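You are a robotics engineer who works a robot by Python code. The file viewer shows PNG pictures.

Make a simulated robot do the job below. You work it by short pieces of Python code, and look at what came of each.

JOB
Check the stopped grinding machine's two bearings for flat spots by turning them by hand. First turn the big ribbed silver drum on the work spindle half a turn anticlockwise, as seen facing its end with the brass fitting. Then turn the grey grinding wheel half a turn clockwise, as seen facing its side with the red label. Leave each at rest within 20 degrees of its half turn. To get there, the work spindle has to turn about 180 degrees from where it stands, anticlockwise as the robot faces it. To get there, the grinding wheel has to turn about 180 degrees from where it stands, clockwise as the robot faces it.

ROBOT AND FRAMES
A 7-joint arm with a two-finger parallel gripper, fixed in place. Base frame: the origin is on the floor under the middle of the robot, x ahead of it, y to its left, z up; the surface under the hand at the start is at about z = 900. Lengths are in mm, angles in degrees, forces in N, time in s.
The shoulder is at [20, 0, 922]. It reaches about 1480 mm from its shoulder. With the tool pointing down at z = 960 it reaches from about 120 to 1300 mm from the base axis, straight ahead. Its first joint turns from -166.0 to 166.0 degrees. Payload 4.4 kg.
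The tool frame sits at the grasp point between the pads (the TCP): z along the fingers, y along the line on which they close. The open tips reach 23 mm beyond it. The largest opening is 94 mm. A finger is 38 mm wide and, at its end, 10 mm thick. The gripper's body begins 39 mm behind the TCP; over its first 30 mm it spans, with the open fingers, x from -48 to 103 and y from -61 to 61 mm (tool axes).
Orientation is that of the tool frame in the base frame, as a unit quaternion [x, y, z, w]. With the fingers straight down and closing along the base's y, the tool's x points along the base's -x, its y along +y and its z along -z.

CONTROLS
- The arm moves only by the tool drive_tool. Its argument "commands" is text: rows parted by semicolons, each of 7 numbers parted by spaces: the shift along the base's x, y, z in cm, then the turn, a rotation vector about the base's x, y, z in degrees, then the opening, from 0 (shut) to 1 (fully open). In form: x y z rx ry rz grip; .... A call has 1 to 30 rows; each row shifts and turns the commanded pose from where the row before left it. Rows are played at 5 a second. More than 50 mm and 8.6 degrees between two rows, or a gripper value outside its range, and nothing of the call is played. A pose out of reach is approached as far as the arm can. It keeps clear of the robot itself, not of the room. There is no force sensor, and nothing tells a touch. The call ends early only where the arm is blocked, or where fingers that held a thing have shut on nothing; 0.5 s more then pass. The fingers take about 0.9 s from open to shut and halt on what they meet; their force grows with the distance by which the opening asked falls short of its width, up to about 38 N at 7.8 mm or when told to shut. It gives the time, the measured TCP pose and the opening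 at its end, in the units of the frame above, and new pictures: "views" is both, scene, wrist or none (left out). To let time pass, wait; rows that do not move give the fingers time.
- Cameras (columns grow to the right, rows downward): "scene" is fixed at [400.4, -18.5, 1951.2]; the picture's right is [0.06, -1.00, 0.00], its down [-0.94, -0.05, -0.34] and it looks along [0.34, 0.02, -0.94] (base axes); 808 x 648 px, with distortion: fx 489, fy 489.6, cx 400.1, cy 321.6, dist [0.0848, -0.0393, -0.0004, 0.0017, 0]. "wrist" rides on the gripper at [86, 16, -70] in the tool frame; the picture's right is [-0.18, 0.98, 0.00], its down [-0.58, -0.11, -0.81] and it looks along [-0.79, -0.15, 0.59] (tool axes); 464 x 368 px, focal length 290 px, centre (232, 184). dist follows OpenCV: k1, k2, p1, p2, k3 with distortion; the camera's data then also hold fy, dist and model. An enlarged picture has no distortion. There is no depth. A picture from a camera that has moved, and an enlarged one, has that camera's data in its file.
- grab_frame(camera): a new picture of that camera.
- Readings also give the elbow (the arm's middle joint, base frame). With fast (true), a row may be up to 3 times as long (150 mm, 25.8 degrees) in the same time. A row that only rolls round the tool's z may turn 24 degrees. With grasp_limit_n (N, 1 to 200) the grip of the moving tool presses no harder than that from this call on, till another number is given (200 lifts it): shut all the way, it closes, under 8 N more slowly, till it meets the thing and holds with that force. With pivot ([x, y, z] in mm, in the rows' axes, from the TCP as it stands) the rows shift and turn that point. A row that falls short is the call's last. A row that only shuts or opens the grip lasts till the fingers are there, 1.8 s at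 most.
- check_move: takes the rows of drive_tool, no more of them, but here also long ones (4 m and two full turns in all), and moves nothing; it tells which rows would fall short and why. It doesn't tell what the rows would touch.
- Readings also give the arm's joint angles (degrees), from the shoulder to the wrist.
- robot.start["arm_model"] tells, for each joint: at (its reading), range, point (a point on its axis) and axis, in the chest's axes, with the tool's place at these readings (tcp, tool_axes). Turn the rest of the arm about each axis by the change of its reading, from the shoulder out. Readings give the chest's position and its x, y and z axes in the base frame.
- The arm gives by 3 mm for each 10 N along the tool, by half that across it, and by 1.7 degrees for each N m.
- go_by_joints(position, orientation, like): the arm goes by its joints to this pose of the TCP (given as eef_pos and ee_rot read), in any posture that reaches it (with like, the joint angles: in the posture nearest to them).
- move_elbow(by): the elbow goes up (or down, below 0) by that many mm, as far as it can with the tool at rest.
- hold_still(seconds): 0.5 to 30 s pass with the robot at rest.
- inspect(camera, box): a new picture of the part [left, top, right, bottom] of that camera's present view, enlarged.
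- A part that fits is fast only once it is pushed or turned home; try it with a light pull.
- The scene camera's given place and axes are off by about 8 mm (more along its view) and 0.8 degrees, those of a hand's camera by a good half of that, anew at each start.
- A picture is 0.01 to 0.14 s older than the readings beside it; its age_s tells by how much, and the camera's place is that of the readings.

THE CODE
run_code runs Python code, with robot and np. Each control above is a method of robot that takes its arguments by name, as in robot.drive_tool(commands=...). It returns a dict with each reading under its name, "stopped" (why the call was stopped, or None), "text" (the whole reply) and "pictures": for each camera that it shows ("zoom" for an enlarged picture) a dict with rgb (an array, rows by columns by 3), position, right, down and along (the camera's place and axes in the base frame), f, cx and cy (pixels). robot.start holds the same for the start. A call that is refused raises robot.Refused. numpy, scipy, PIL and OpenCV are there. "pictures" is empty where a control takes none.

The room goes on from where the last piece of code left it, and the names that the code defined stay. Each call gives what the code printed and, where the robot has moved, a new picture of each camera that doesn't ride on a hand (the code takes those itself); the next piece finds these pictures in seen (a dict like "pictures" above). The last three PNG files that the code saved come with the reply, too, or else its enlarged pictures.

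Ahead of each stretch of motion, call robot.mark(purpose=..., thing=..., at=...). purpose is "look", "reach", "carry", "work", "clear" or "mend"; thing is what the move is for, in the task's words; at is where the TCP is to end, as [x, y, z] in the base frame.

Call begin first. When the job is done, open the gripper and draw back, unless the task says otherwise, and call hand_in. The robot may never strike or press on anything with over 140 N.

Request:
begin()

```text
The code runs in /workdir/runs/start0.
time_s: 0.0
eef_pos: [758.2, 146.1, 1257.6]
ee_rot: [0.0, 1.0, 0.0, 0.0]
gripper_width: 93.8
joint angles: [-11.1, 2.2, 11.7, 93.7, 0.0, 72.4, 11.1]
elbow: [158.6, 27.4, 1577.6]
chest position: [-0.5, 0.0, 923.3]
chest axes: [[1.0, 0.0, 0.0], [0.0, 1.0, 0.0], [0.0, 0.0, 1.0]]
at 0 s; pictures: scene
```

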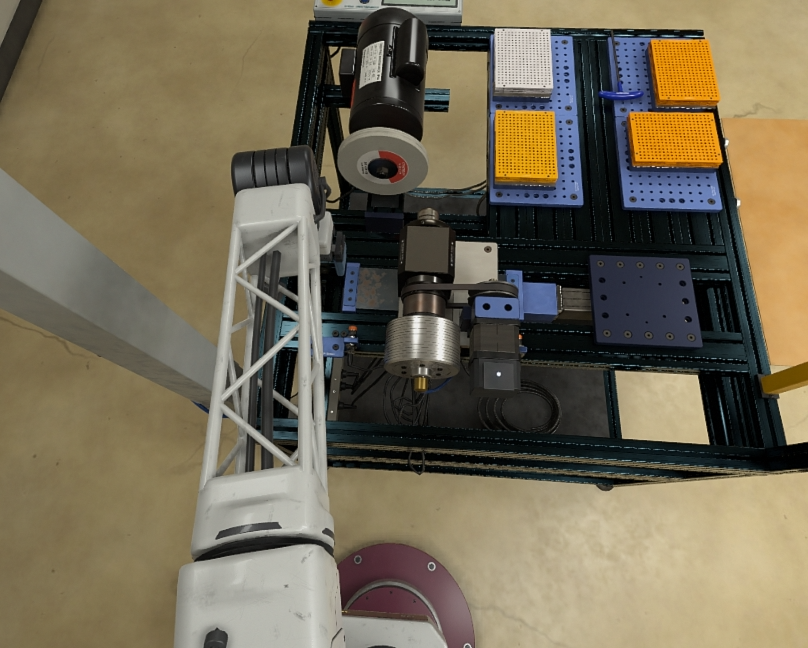

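```python
from PIL import Image
import cv2
print({k:v for k,v in robot.start.items() if k!='pictures'})
def save(p,name,scale=1):
    im=Image.fromarray(p['rgb'] if isinstance(p,dict) else p)
    if scale!=1: im=im.resize((int(im.width*scale),int(im.height*scale)),Image.LANCZOS)
    im.save(name)
r=robot.inspect(camera='scene',box=[340,270,510,410]); z1=r['pictures']['zoom']; save(z1,'z1.png')
print({k:v for k,v in z1.items() if k!='rgb'}, z1['rgb'].shape)
r=robot.inspect(camera='scene',box=[310,90,460,220]); z2=r['pictures']['zoom']; save(z2,'z2.png')
print({k:v for k,v in z2.items() if k!='rgb'}, z2['rgb'].shape)
r=robot.grab_frame(camera='wrist'); w0=r['pictures']['wrist']; save(w0,'w0.png',2)
print({k:v for k,v in w0.items() if k!='rgb'})
```

```text
{'stopped': None, 'text': 'time_s: 0.0\neef_pos: [758.2, 146.1, 1257.6]\nee_rot: [0.0, 1.0, 0.0, 0.0]\ngripper_width: 93.8\njoint angles: [-11.1, 2.2, 11.7, 93.7, 0.0, 72.4, 11.1]\nelbow: [158.6, 27.4, 1577.6]\nchest position: [-0.5, 0.0, 923.3]\nchest axes: [[1.0, 0.0, 0.0], [0.0, 1.0, 0.0], [0.0, 0.0, 1.0]]', 'time_s': 0.0, 'eef_pos': [758.2, 146.1, 1257.6], 'ee_rot': [0.0, 1.0, 0.0, 0.0], 'gripper_width': 93.8, 'joint angles': [-11.1, 2.2, 11.7, 93.7, 0.0, 72.4, 11.1], 'elbow': [158.6, 27.4, 1577.6], 'chest position': [-0.5, 0.0, 923.3], 'chest axes': [[1.0, 0.0, 0.0], [0.0, 1.0, 0.0], [0.0, 0.0, 1.0]], 'arm_model': {'at': [-11.13, 2.23, 11.72, 93.66, 0.0, 72.39, 11.13], 'range': [[-164.0, 164.0], [-84.0, 118.0], [-26.0, 95.0], [2.0, 147.0], [-164.0, 164.0], [-115.0, 115.0], [-172.0, 172.0]], 'point': [[20.0, 0.0, -221.9], [20.0, 0.0, 0.0], [32.9, 2.5, 337.7], [159.4, 27.4, 654.0], [360.7, 67.0, 640.2], [757.5, 145.1, 511.9], [757.5, 145.1, 441.9]], 'axis': [[0.0, 0.0, -1.0], [-0.193, 0.9812, 0.0], [-0.193, 0.9812, 0.0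], [-0.193, 0.9812, 0.0], [0.9352, 0.184, -0.3025], [-0.193, 0.9812, 0.0], [0.0, 0.0, -1.0]], 'slides': [False, False, False, False, False, False, False], 'tcp': [757.5, 145.1, 334.9], 'tool_axes': [[-1.0, 0.0, 0.0], [0.0, 1.0, 0.0], [0.0, 0.0, -1.0]]}}
{'position': array([ 400.4,  -18.5, 1951.2]), 'right': array([ 0.0551, -0.9985,  0.    ]), 'down': array([-0.9372, -0.0517, -0.3448]), 'along': array([ 0.3443,  0.019 , -0.9387]), 'f': 2269.7, 'cx': 289.6, 'cy': 238.8, 'age_s': 0.048} (648, 808, 3)
{'position': array([ 400.4,  -18.5, 1951.2]), 'right': array([ 0.0551, -0.9985,  0.    ]), 'down': array([-0.9372, -0.0517, -0.3448]), 'along': array([ 0.3443,  0.019 , -0.9387]), 'f': 2502.6, 'cx': 481.0, 'cy': 1164.0, 'age_s': 0.048} (648, 808, 3)
{'position': array([ 671.8,  161.4, 1327.1]), 'right': array([1.831e-01, 9.831e-01, 3.000e-04]), 'down': array([ 0.5822, -0.1087,  0.8058]), 'along': array([ 0.7922, -0.1473, -0.5922]), 'f': 290.4, 'cx': 232.0, 'cy': 184.0, 'age_s': 0.026}
at 0 s; pictures: z1.png, z2.png, w0.png
```

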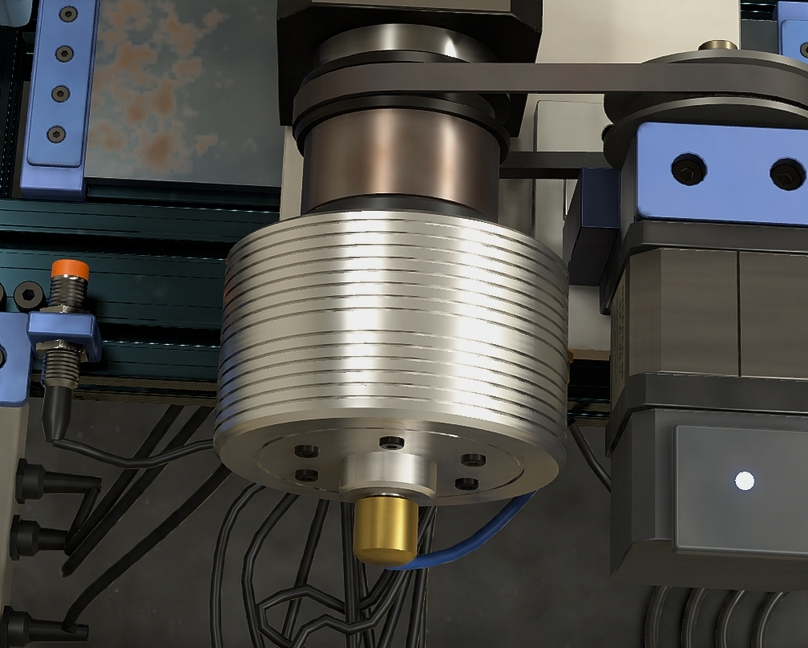

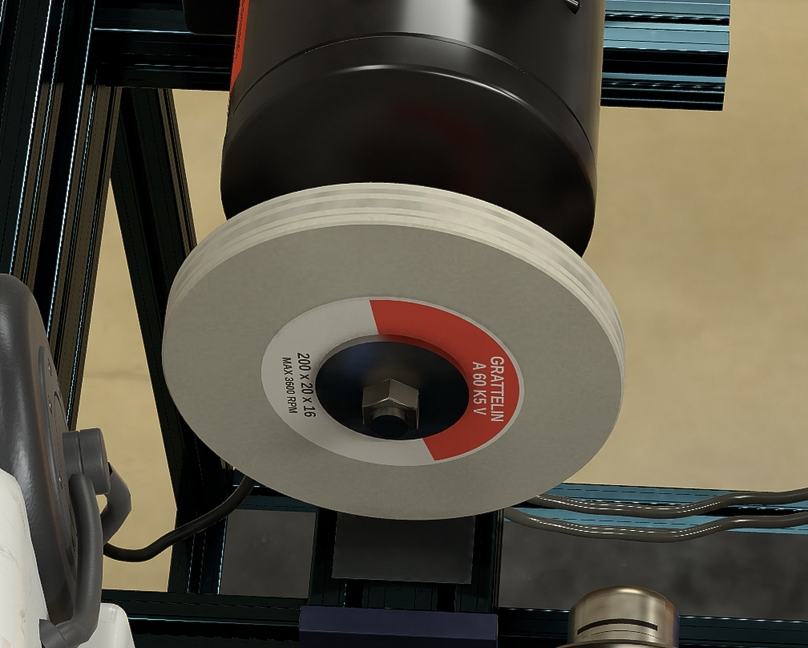

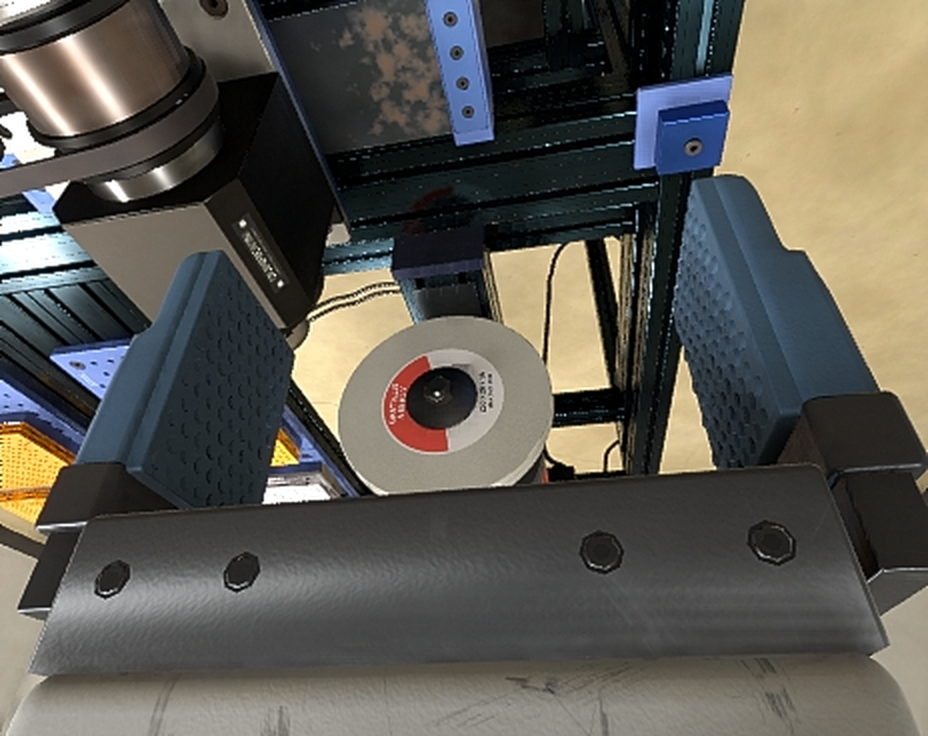

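```python
s0=robot.start['pictures']['scene']
print({k:v for k,v in s0.items() if k!='rgb'})
r=robot.inspect(camera='wrist',box=[160,145,290,255]); wz1=r['pictures']['zoom']; save(wz1,'wz1.png',2)
print({k:v for k,v in wz1.items() if k!='rgb'}, wz1['rgb'].shape)
r=robot.inspect(camera='wrist',box=[0,0,232,184]); wz2=r['pictures']['zoom']; save(wz2,'wz2.png',2)
print({k:v for k,v in wz2.items() if k!='rgb'}, wz2['rgb'].shape)
r=robot.inspect(camera='scene',box=[325,190,505,335]); z3=r['pictures']['zoom']; save(z3,'z3.png')
print({k:v for k,v in z3.items() if k!='rgb'}, z3['rgb'].shape)
```

```text
{'position': array([ 400.4,  -18.5, 1951.2]), 'right': array([ 0.0551, -0.9985,  0.    ]), 'down': array([-0.9372, -0.0517, -0.3448]), 'along': array([ 0.3443,  0.019 , -0.9387]), 'f': 489.0, 'cx': 400.1, 'cy': 321.6, 'fy': 489.6, 'dist': array([ 0.0848, -0.0393, -0.0004,  0.0017,  0.    ]), 'model': 'radial', 'age_s': 0.048}
{'position': array([ 671.8,  161.4, 1327.1]), 'right': array([1.831e-01, 9.831e-01, 3.000e-04]), 'down': array([ 0.5822, -0.1087,  0.8058]), 'along': array([ 0.7922, -0.1473, -0.5922]), 'f': 971.4, 'cx': 255.4, 'cy': 130.5, 'age_s': 0.026} (368, 464, 3)
{'position': array([ 671.8,  161.4, 1327.1]), 'right': array([1.831e-01, 9.831e-01, 3.000e-04]), 'down': array([ 0.5822, -0.1087,  0.8058]), 'along': array([ 0.7922, -0.1473, -0.5922]), 'f': 580.7, 'cx': 464.0, 'cy': 368.0, 'age_s': 0.026} (368, 464, 3)
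{'position': array([ 400.4,  -18.5, 1951.2]), 'right': array([ 0.0551, -0.9985,  0.    ]), 'down': array([-0.9372, -0.0517, -0.3448]), 'along': array([ 0.3443,  0.019 , -0.9387]), 'f': 2200.3, 'cx': 337.9, 'cy': 587.4, 'age_s': 0.048} (648, 808, 3)
at 0 s; pictures: wz1.png, wz2.png, z3.png
```

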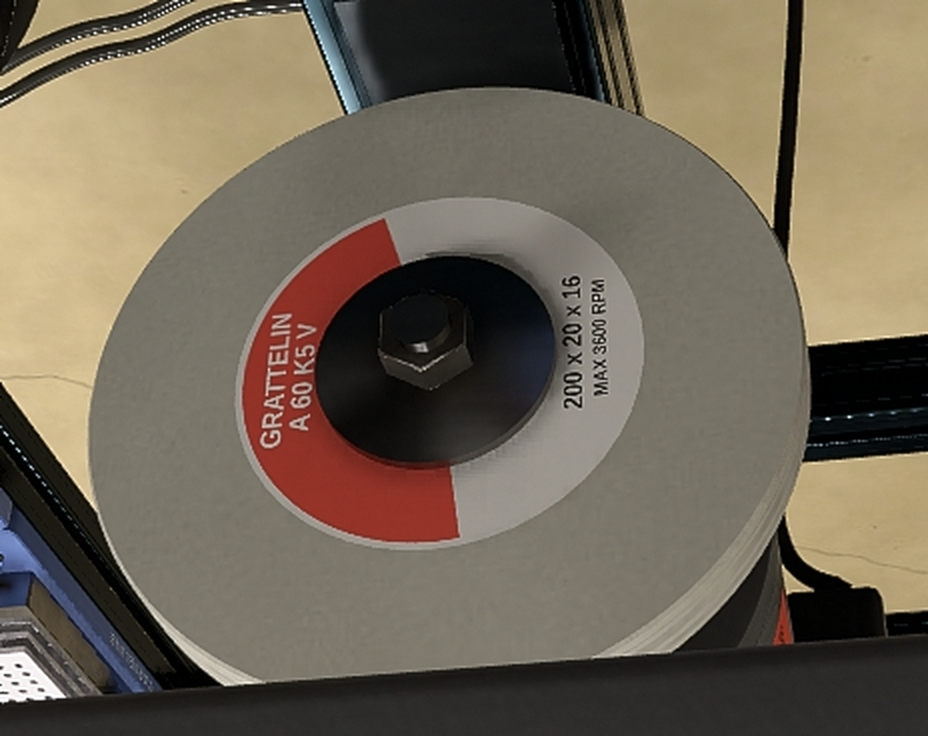

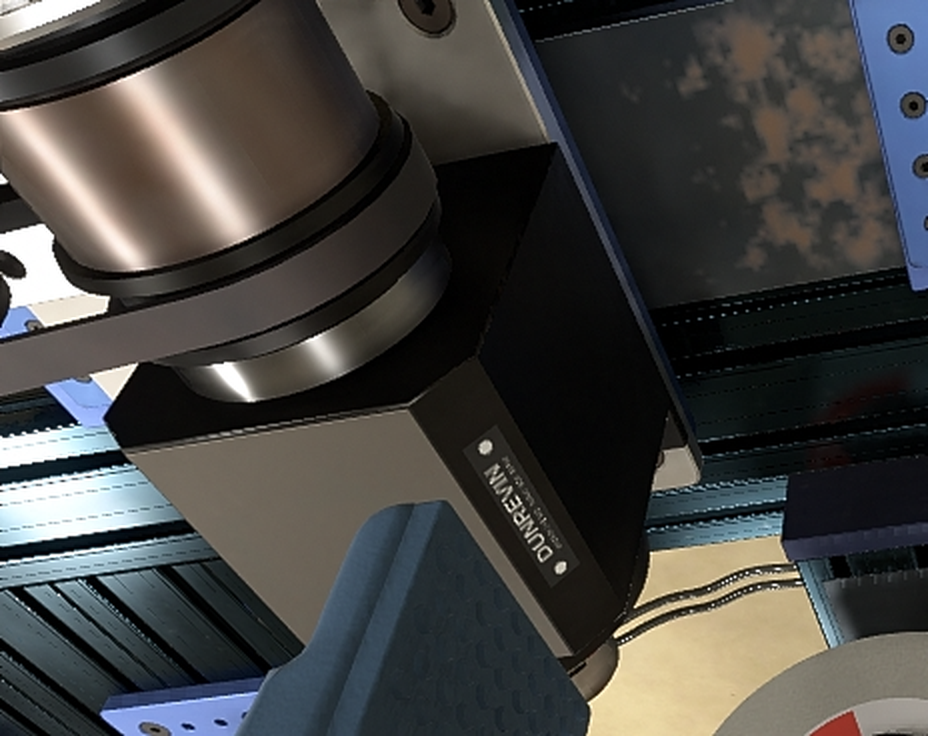

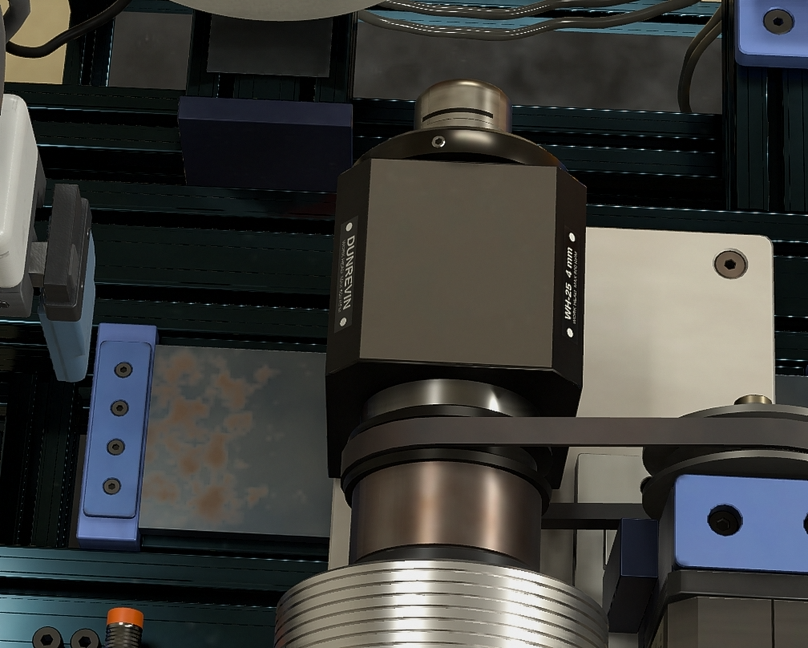

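```python
def ray(p,u,v,scale=1):
    if scale!=1:
        u=(u+0.5)/scale-0.5; v=(v+0.5)/scale-0.5
    if 'dist' in p:
        K=np.array([[p['f'],0,p['cx']],[0,p.get('fy',p['f']),p['cy']],[0,0,1]])
        x,y=cv2.undistortPoints(np.array([[[u,v]]],float),K,np.array(p['dist']))[0,0]
    else:
        x=(u-p['cx'])/p['f']; y=(v-p['cy'])/p['f']
    d=np.array(p['along'])+x*np.array(p['right'])+y*np.array(p['down'])
    return np.array(p['position'],float), d/np.linalg.norm(d)
def proj(p,X):
    X=np.atleast_2d(X)-np.array(p['position'])
    c=np.stack([X@np.array(p['right']),X@np.array(p['down']),X@np.array(p['along'])],1)
    if 'dist' in p:
        K=np.array([[p['f'],0,p['cx']],[0,p.get('fy',p['f']),p['cy']],[0,0,1]])
        return cv2.projectPoints(c,np.zeros(3),np.zeros(3),K,np.array(p['dist']))[0][:,0]
    return np.stack([p['cx']+p['f']*c[:,0]/c[:,2],p['cy']+p['f']*c[:,1]/c[:,2]],1)
def tri(*rays):
    A=np.zeros((3,3));b=np.zeros(3)
    for o,d in rays:
        M=np.eye(3)-np.outer(d,d);A+=M;b+=M@o
    X=np.linalg.solve(A,b)
    return X,[float(np.linalg.norm(np.cross(X-o,d))) for o,d in rays]
np.set_printoptions(precision=1,suppress=True)
pairs={
'label dot near':((z3,343,322),(wz2,486,447)),
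'label dot far':((z3,350,227),(wz2,560,568)),
'house top near left':((z3,359,359),(wz2,411,407)),
'house top near right':((z3,552,367),(wz2,124,450)),
'house top far left':((z3,371,160),(wz2,571,655)),
'house chamfer near left':((z3,328,375),(wz2,479,357)),
'blue screw 1':((z3,112,486),(w0,449,19)),
'blue screw 2':((z3,115,447),(w0,456,52)),
'blue screw 3':((z3,119,408),(w0,462,83)),
'blue screw 4':((z3,123,370),(w0,468,112)),
'red top outer':((z2,370,300),(wz1,459,537)),
'red bottom outer':((z2,435,461),(wz1,385,219)),
'bolt end':((z2,390,426),(wz1,419,318)),
}
for k,(a,b) in pairs.items():
    print(k,*tri(ray(*a),ray(*b,scale=2)))
```

```text
label dot near [ 850.3    4.9 1076.2] [3.4745910014785437, 3.474591001478656]
label dot far [ 897.2    4.6 1077.1] [3.0780776305889517, 3.07807763058915]
house top near left [ 829.8   -3.4 1082.7] [3.7881664407980025, 3.788166440797998]
house top near right [ 831.4  -88.5 1079.6] [3.1024742211351333, 3.1024742211353415]
house top far left [ 926.2   -3.2 1086.4] [2.778488157089589, 2.7784881570894426]
house chamfer near left [ 830.5   10.3 1064.1] [3.9921046358624483, 3.992104635862085]
blue screw 1 [833.5 120.5 916.5] [4.557937633404773, 4.557937633404852]
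blue screw 2 [852.9 120.9 921.1] [4.3526843601628755, 4.352684360162382]
blue screw 3 [873.  120.8 924.6] [4.152085337987579, 4.152085337987618]
blue screw 4 [893.4 120.8 927. ] [4.26907159931697, 4.26907159931673]
red top outer [1098.9   67.5 1091.7] [1.0878575355610751, 1.08785753556119]
red bottom outer [1098.2   43.   986. ] [2.730810555258942, 2.7308105552588584]
bolt end [1077.1   60.  1037.7] [1.8304843047022805, 1.8304843047021309]
at 0 s; pictures: none, as the robot has not moved
```

```python
r=robot.inspect(camera='scene',box=[372,310,472,400]); z4=r['pictures']['zoom']; save(z4,'z4.png',1.5)
print({k:v for k,v in z4.items() if k!='rgb'}, z4['rgb'].shape)
r=robot.inspect(camera='scene',box=[280,240,600,500]); z5=r['pictures']['zoom']; save(z5,'z5.png',1.5)
r=robot.inspect(camera='scene',box=[260,0,580,260]); z6=r['pictures']['zoom']; save(z6,'z6.png',1.5)
```

```text
{'position': array([ 400.4,  -18.5, 1951.2]), 'right': array([ 0.1, -1. ,  0. ]), 'down': array([-0.9, -0.1, -0.3]), 'along': array([ 0.3,  0. , -0.9]), 'f': 3530.0, 'cx': 246.5, 'cy': 83.4, 'age_s': 0.048} (648, 808, 3)
at 0 s; pictures: z4.png, z5.png, z6.png
```

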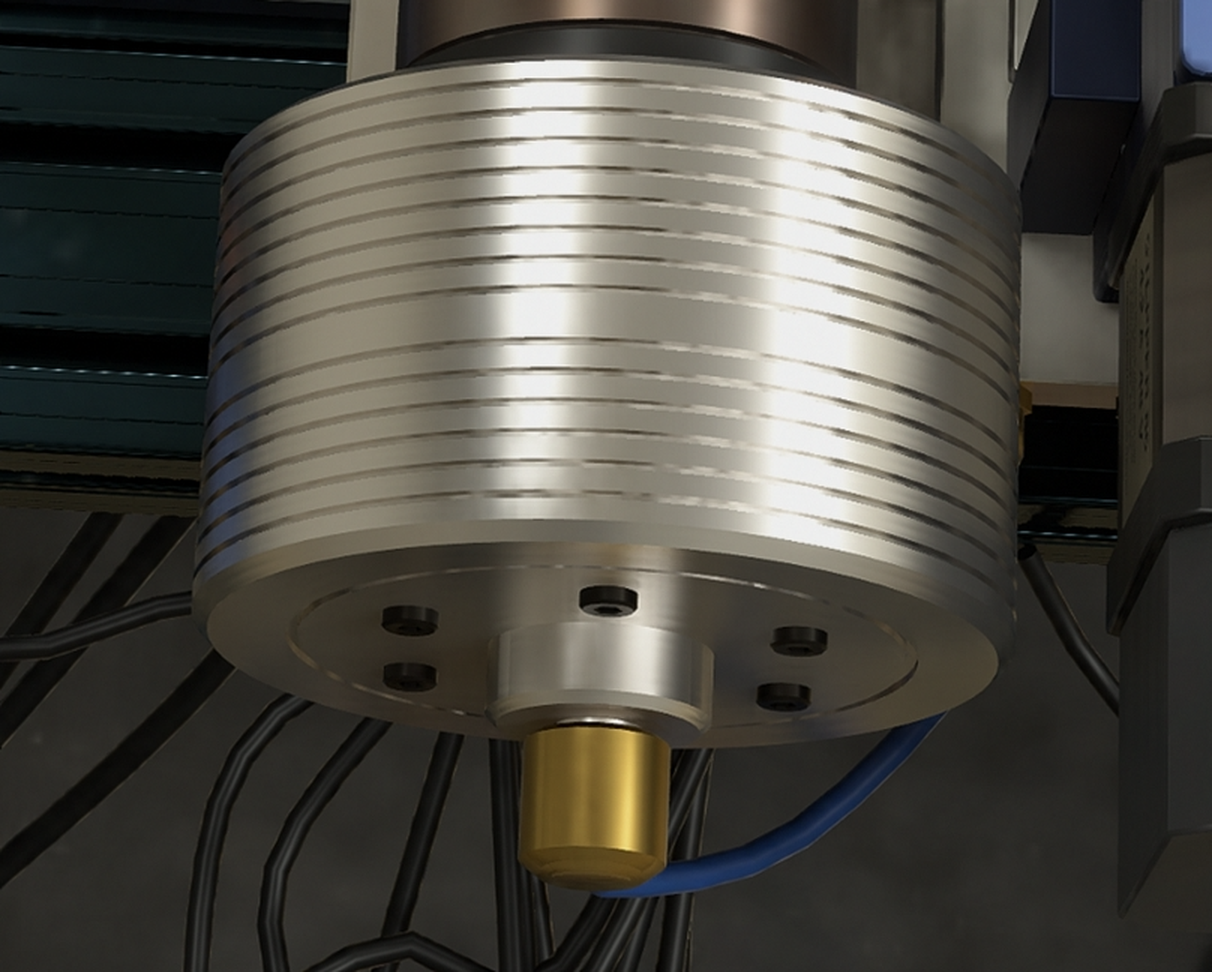

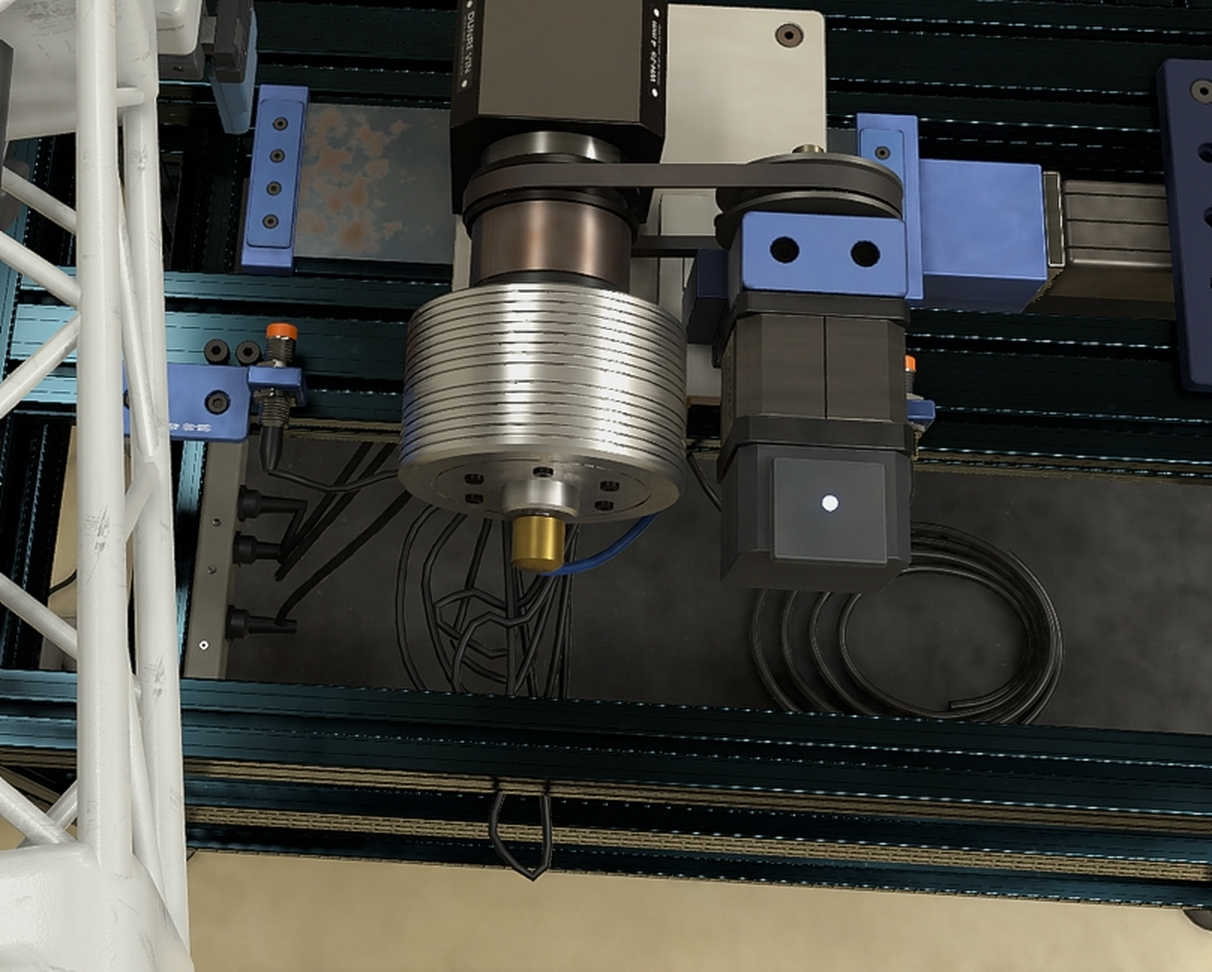

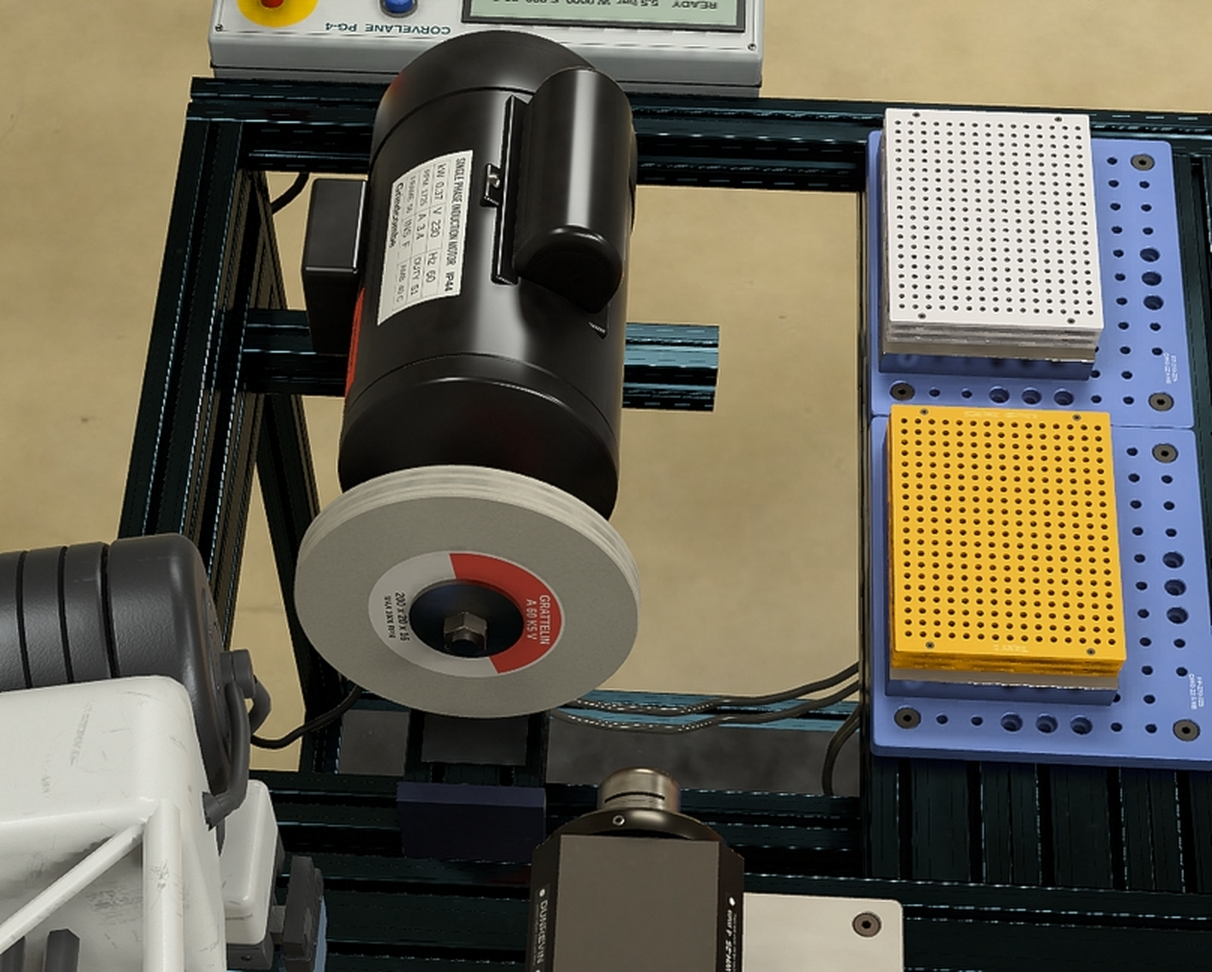

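```python
from scipy.optimize import least_squares
from scipy.spatial.transform import Rotation as Rot
np.set_printoptions(precision=2,suppress=True)
def hitx(p,u,v,x,scale=1):
    o,d=ray(p,u,v,scale); return o+d*(x-o[0])/d[0]
def hitz(p,u,v,z,scale=1):
    o,d=ray(p,u,v,scale); return o+d*(z-o[2])/d[2]
def circ(x,y,z,R,a=None):
    if a is None: a=np.linspace(0,2*np.pi,721)
    return np.stack([np.full_like(a,x),y+R*np.sin(a),z+R*np.cos(a)],1)
def cdist(p,pts,x,y,z,R,scale=1):
    q=proj(p,circ(x,y,z,R)); pts=(np.array(pts,float)+0.5)/scale-0.5
    out=[]
    for t in pts:
        i=np.argmin(((q[:-1]-t)**2).sum(1)); e=q[i+1]-q[i-1 if i else -2]; e/=np.linalg.norm(e)
        out.append(e[0]*(t-q[i])[1]-e[1]*(t-q[i])[0])
    return np.array(out)
wheel_s=[(163,350),(200,277),(280,235),(380,224),(480,243),(570,297),(622,385),(590,462),(520,504),(420,520),(300,501),(200,436)]
wheel_w=[(90,440),(130,293),(250,164),(360,108),(500,87),(640,119),(740,191),(790,280),(803,420),(740,550),(600,657),(160,622),(105,530)]
def f(v): return np.r_[cdist(z2,wheel_s,*v)/2502*1150,cdist(wz1,wheel_w,*v,scale=2)/971*520]
s=least_squares(f,[1098,56,1038,100]);print('wheel',s.x,s.fun)
for nm,p,pts,sc in(('scene',z2,wheel_s,1),('wrist',wz1,wheel_w,2)):
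    s=least_squares(lambda v:cdist(p,pts,*v,100,scale=sc),[1098,56,1038]);print(nm,s.x,s.fun)
face=[(206,622),(260,578),(400,548),(560,541),(750,555),(900,591),(998,660),(950,711),(830,739),(720,748),(380,720),(290,694),(225,658)]
for zc in (1020,1030,1040):
    s=least_squares(lambda v:cdist(z4,face,v[0],v[1],zc,v[2],scale=1.5),[650,-46,68]);print(zc,s.x,np.abs(s.fun).max())
    xf,yc,_=s.x
    rear=[(228,160),(270,117),(350,84),(450,64),(580,57),(720,66),(860,94),(950,130),(1010,178)]
    fr=[(193,600),(300,547),(400,528),(560,519),(750,534),(900,568),(1015,635)]
    s2=least_squares(lambda v:np.r_[cdist(z4,rear,v[0],yc,zc,v[2],scale=1.5),cdist(z4,fr,v[1],yc,zc,v[2],scale=1.5)],[740,655,71]);print('   ',s2.x,s2.fun)
```

```text
wheel [1097.81   60.63 1039.11   99.09] [-0.49 -0.32 -0.1   0.04  0.1  -0.52  3.43  4.13  3.44  2.38  1.9  -0.3
 -2.81 -2.49 -2.   -1.4  -1.49 -1.97 -1.53 -1.11  1.9   2.25  0.22 -0.62
 -2.28]
scene [1092.68   58.52 1043.6 ] [-0.56  1.38  1.69  1.1  -0.15 -3.99  0.45  1.47  1.21  0.18  0.36 -2.82]
wrist [1107.13   59.94 1034.73] [-0.93  0.14  0.8   1.57  0.85 -0.95 -1.39 -1.96  2.13  2.05 -1.72  0.78
 -0.82]
1020 [643.03 -46.89  71.69] 1.500691354478867
    [729.45 646.09  74.14] [-1.47 -0.73  0.12  0.84  0.61  0.37  0.07 -0.75 -0.54  0.83 -2.28 -0.49
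  1.26  0.94 -0.35  1.73]
1030 [640.43 -46.59  70.92] 1.500691346722785
    [725.92 643.45  73.35] [-1.47 -0.73  0.12  0.84  0.61  0.37  0.07 -0.75 -0.54  0.83 -2.28 -0.49
  1.26  0.94 -0.35  1.73]
1040 [637.82 -46.28  70.15] 1.500691343340644
    [722.39 640.81  72.55] [-1.47 -0.73  0.12  0.84  0.61  0.37  0.07 -0.75 -0.54  0.83 -2.28 -0.49
  1.26  0.94 -0.35  1.73]
at 0 s; pictures: none, as the robot has not moved
```

```python
R0=Rot.from_quat([0,1,0,0])
Rtop=Rot.from_euler('z',90,degrees=True)*R0
def lean(a): return Rot.from_euler('x',-a,degrees=True)*Rtop   # a>0: hand leans to +y
def onarc(c,r,a): return (np.array([c[0],c[1]+r*np.sin(np.radians(a)),c[2]+r*np.cos(np.radians(a))]),lean(a))
def rows(start,poses,grips):
    p,R=start;out=[]
    if np.isscalar(grips): grips=[grips]*len(poses)
    for (q,S),g in zip(poses,grips):
        d=(q-p)/10; w=(S*R.inv()).as_rotvec(degrees=True)
        out.append(' '.join('%.4f'%v for v in [*d,*w,g])); p,R=q,S
    return '; '.join(out)
def ease(n,k=2):
    w=np.ones(n)
    for i in range(min(k,n//2)): w[i]=w[-1-i]=(i+1)/(k+1)
    return np.cumsum(w)/w.sum()
def line(a,b,n,k=2):
    w=(b[1]*a[1].inv()).as_rotvec()
    return [(a[0]+(b[0]-a[0])*t,Rot.from_rotvec(w*t)*a[1]) for t in ease(n,k)]
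cur=(np.array([758.2,146.1,1257.6]),R0)
D=np.array([683,-46,1036.]); W=np.array([1108,59,1038.])
pl=[onarc(D,130,0),onarc(D,73,0)]+[onarc(D,73,a) for a in (30,60,90)]+[onarc(D,130,90)]
print(robot.check_move(commands=rows(cur,pl,1))['text'])
pl2=pl+[onarc(W,170,100),onarc(W,95,100)]+[onarc(W,95,a) for a in (70,40,10,-20,-50,-80)]+[onarc(W,150,-80)]
print(robot.check_move(commands=rows(cur,pl2,1))['text'])
```

```text
every row is in reach
every row is in reach
at 0 s; pictures: scene
```

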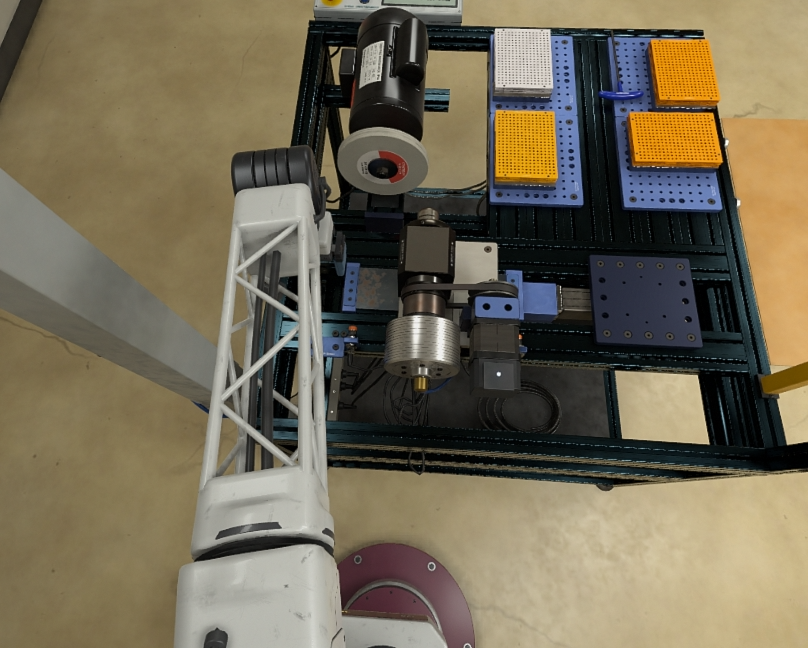

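```python
def plane_of(p,a,b,scale=1):
    o,d1=ray(p,*a,scale);_,d2=ray(p,*b,scale);n=np.cross(d1,d2);return o,n/np.linalg.norm(n)
def hitp(r,pl): o,d=r;return o+d*((pl[0]-o)@pl[1])/(d@pl[1])
pl=plane_of(z1,(420,89),(700,93))
for uv in[(0,342),(100,320),(200,297)]: print(hitp(ray(wz2,*uv,2),pl))
xb=hitp(ray(wz2,100,320,2),pl)[0]
for uv in [(420,89),(560,91),(700,93)]: print('belt',hitx(z1,*uv,xb))
for z in(1090,1110,1130):
    print(z,[hitz(z5,*uv,z,1.5).round() for uv in[(772,459),(884,464),(776,557),(886,561),(742,213),(742,290),(905,296)]])
```

```text
[ 662.52  179.96 1345.04]
[ 662.88  177.35 1344.46]
[ 662.98  175.35 1344.42]
belt [ 662.88  -40.91 1363.84]
belt [ 662.88  -80.05 1367.32]
belt [ 662.88 -118.7  1370.75]
1090 [array([ 646., -156., 1090.]), array([ 647., -210., 1090.]), array([ 598., -157., 1090.]), array([ 599., -209., 1090.]), array([ 774., -141., 1090.]), array([ 733., -141., 1090.]), array([ 734., -222., 1090.])]
1110 [array([ 641., -152., 1110.]), array([ 641., -205., 1110.]), array([ 594., -154., 1110.]), array([ 595., -205., 1110.]), array([ 766., -138., 1110.]), array([ 725., -138., 1110.]), array([ 726., -217., 1110.])]
1130 [array([ 635., -149., 1130.]), array([ 635., -201., 1130.]), array([ 589., -151., 1130.]), array([ 590., -200., 1130.]), array([ 757., -135., 1130.]), array([ 717., -135., 1130.]), array([ 719., -213., 1130.])]
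at 0 s; pictures: none, as the robot has not moved
```

```python
def go(poses,g,views='both',**kw):
    global cur
    r=robot.drive_tool(commands=rows(cur,poses,g),views=views,**kw)
    cur=poses[-1]
    print(r['text']);print('stopped',r['stopped'])
    print('cmd',cur[0],'err',np.array(r['eef_pos'])-cur[0],(Rot.from_quat(r['ee_rot'])*cur[1].inv()).as_rotvec(degrees=True))
    return r
robot.mark(purpose='reach',thing='ribbed silver drum',at=[683,-46,1109])
r=go(line(cur,onarc(D,128,0),13),1)
w1=r['pictures']['wrist'];s1=r['pictures']['scene'];save(w1,'w1.png',2.5)
z7=robot.inspect(camera='scene',box=[330,230,530,410])['pictures']['zoom'];save(z7,'z7.png',1.5)
```

```text
time_s: 3.0
eef_pos: [682.4, -48.6, 1164.5]
ee_rot: [-0.707, 0.707, 0.001, 0.001]
gripper_width: 93.8
joint angles: [4.2, -5.1, 16.7, 105.3, 0.3, 63.0, -94.3]
elbow: [103.8, -7.0, 1579.5]
joints allow a turn about the tool's z of: [260.0, -70.0]
chest position: [-0.5, 0.0, 923.3]
chest axes: [[1.0, 0.0, 0.0], [0.0, 1.0, 0.0], [0.0, 0.0, 1.0]]
stopped None
cmd [ 683.  -46. 1164.] err [-0.6 -2.6  0.5] [ 0.16 -0.    0.  ]
at 3 s; pictures: scene, w1.png, z7.png
```

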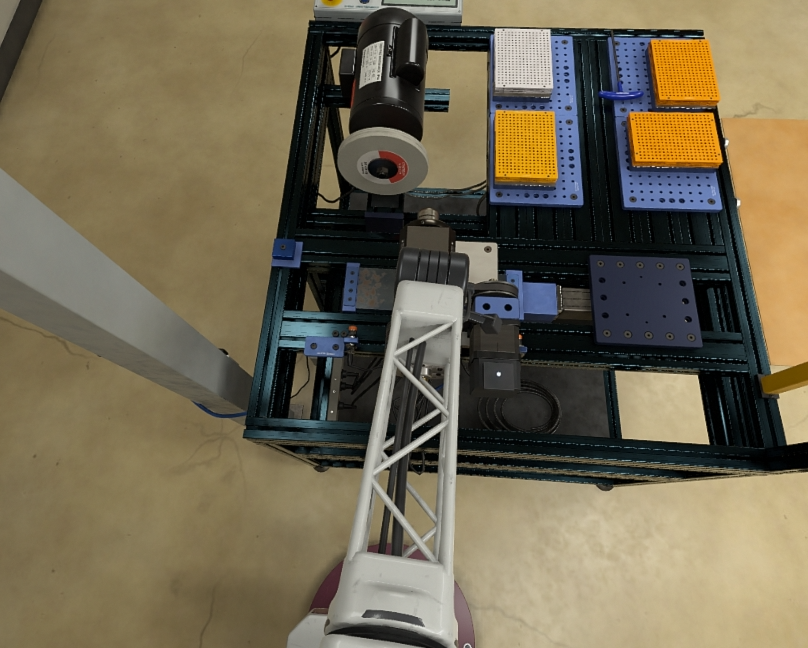

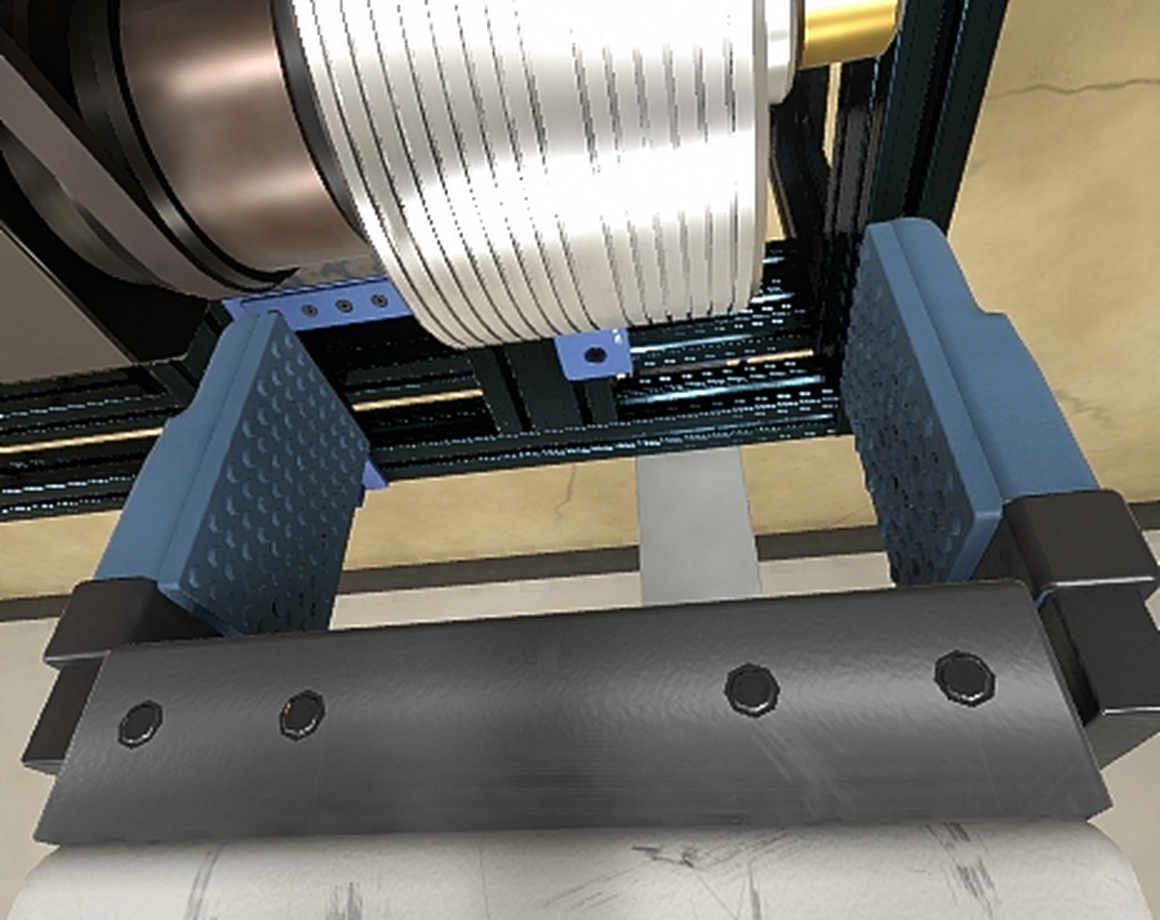

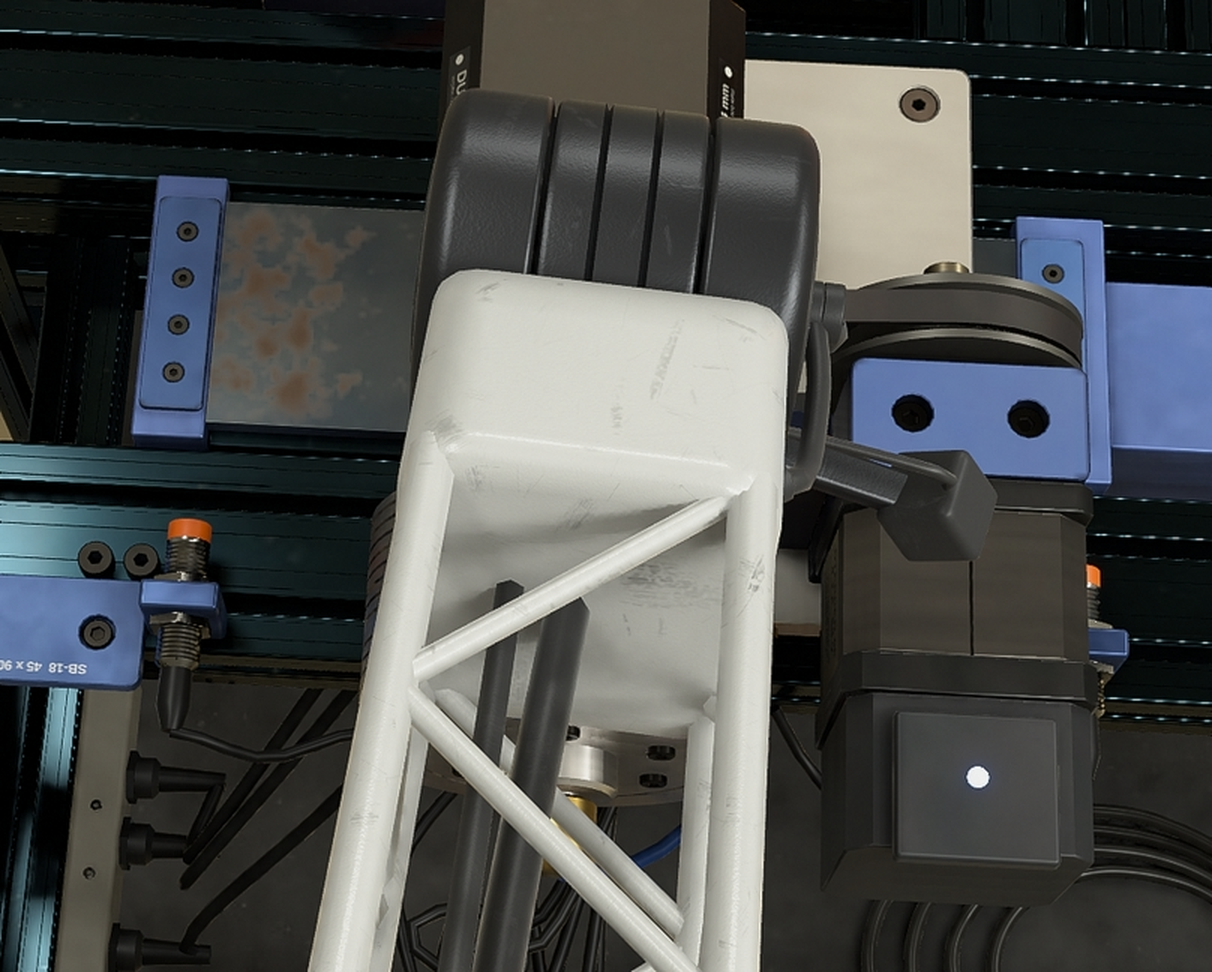

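```python
r=robot.grab_frame(camera='wrist');w1=r['pictures']['wrist'];print(r['text']);print({k:v for k,v in w1.items() if k!='rgb'})
wa=robot.inspect(camera='wrist',box=[60,0,250,150])['pictures']['zoom'];save(wa,'wa.png',2.5)
wb=robot.inspect(camera='wrist',box=[200,0,400,160])['pictures']['zoom'];save(wb,'wb.png',2.5)
def overlay(p,curves,name,scale=2.5):
    im=np.array(Image.fromarray(p['rgb']).resize((int(p['rgb'].shape[1]*scale),int(p['rgb'].shape[0]*scale)),Image.LANCZOS))
    cols=[(255,0,0),(0,200,0),(0,0,255),(255,0,255),(0,200,200),(255,128,0)]
    for i,c in enumerate(curves):
        q=(proj(p,c)+0.5)*scale-0.5
        cv2.polylines(im,[np.round(q*16).astype(np.int32)],False,cols[i%6],1,cv2.LINE_AA,4)
    Image.fromarray(im).save(name)
def padbox(P,R,y): return P+R.apply(np.array([[19,y,23],[-19,y,23],[-19,y,-23],[19,y,-23],[19,y,23]]))
P1=np.array([682.4,-48.6,1164.5]);R1=Rot.from_quat([-0.707,0.707,0.001,0.001])
overlay(w1,[circ(642,-46.5,1036,73),circ(724,-46.5,1036,73),padbox(P1,R1,46.9),padbox(P1,R1,-46.9)],'o.png')
```

```text
taken
{'position': array([ 667.1, -134.5, 1233.6]), 'right': array([-0.98,  0.18, -0.  ]), 'down': array([0.11, 0.58, 0.81]), 'along': array([ 0.15,  0.79, -0.59]), 'f': 290.4, 'cx': 232.0, 'cy': 184.0, 'age_s': 0.021}
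at 3 s; pictures: wa.png, wb.png, o.png
```

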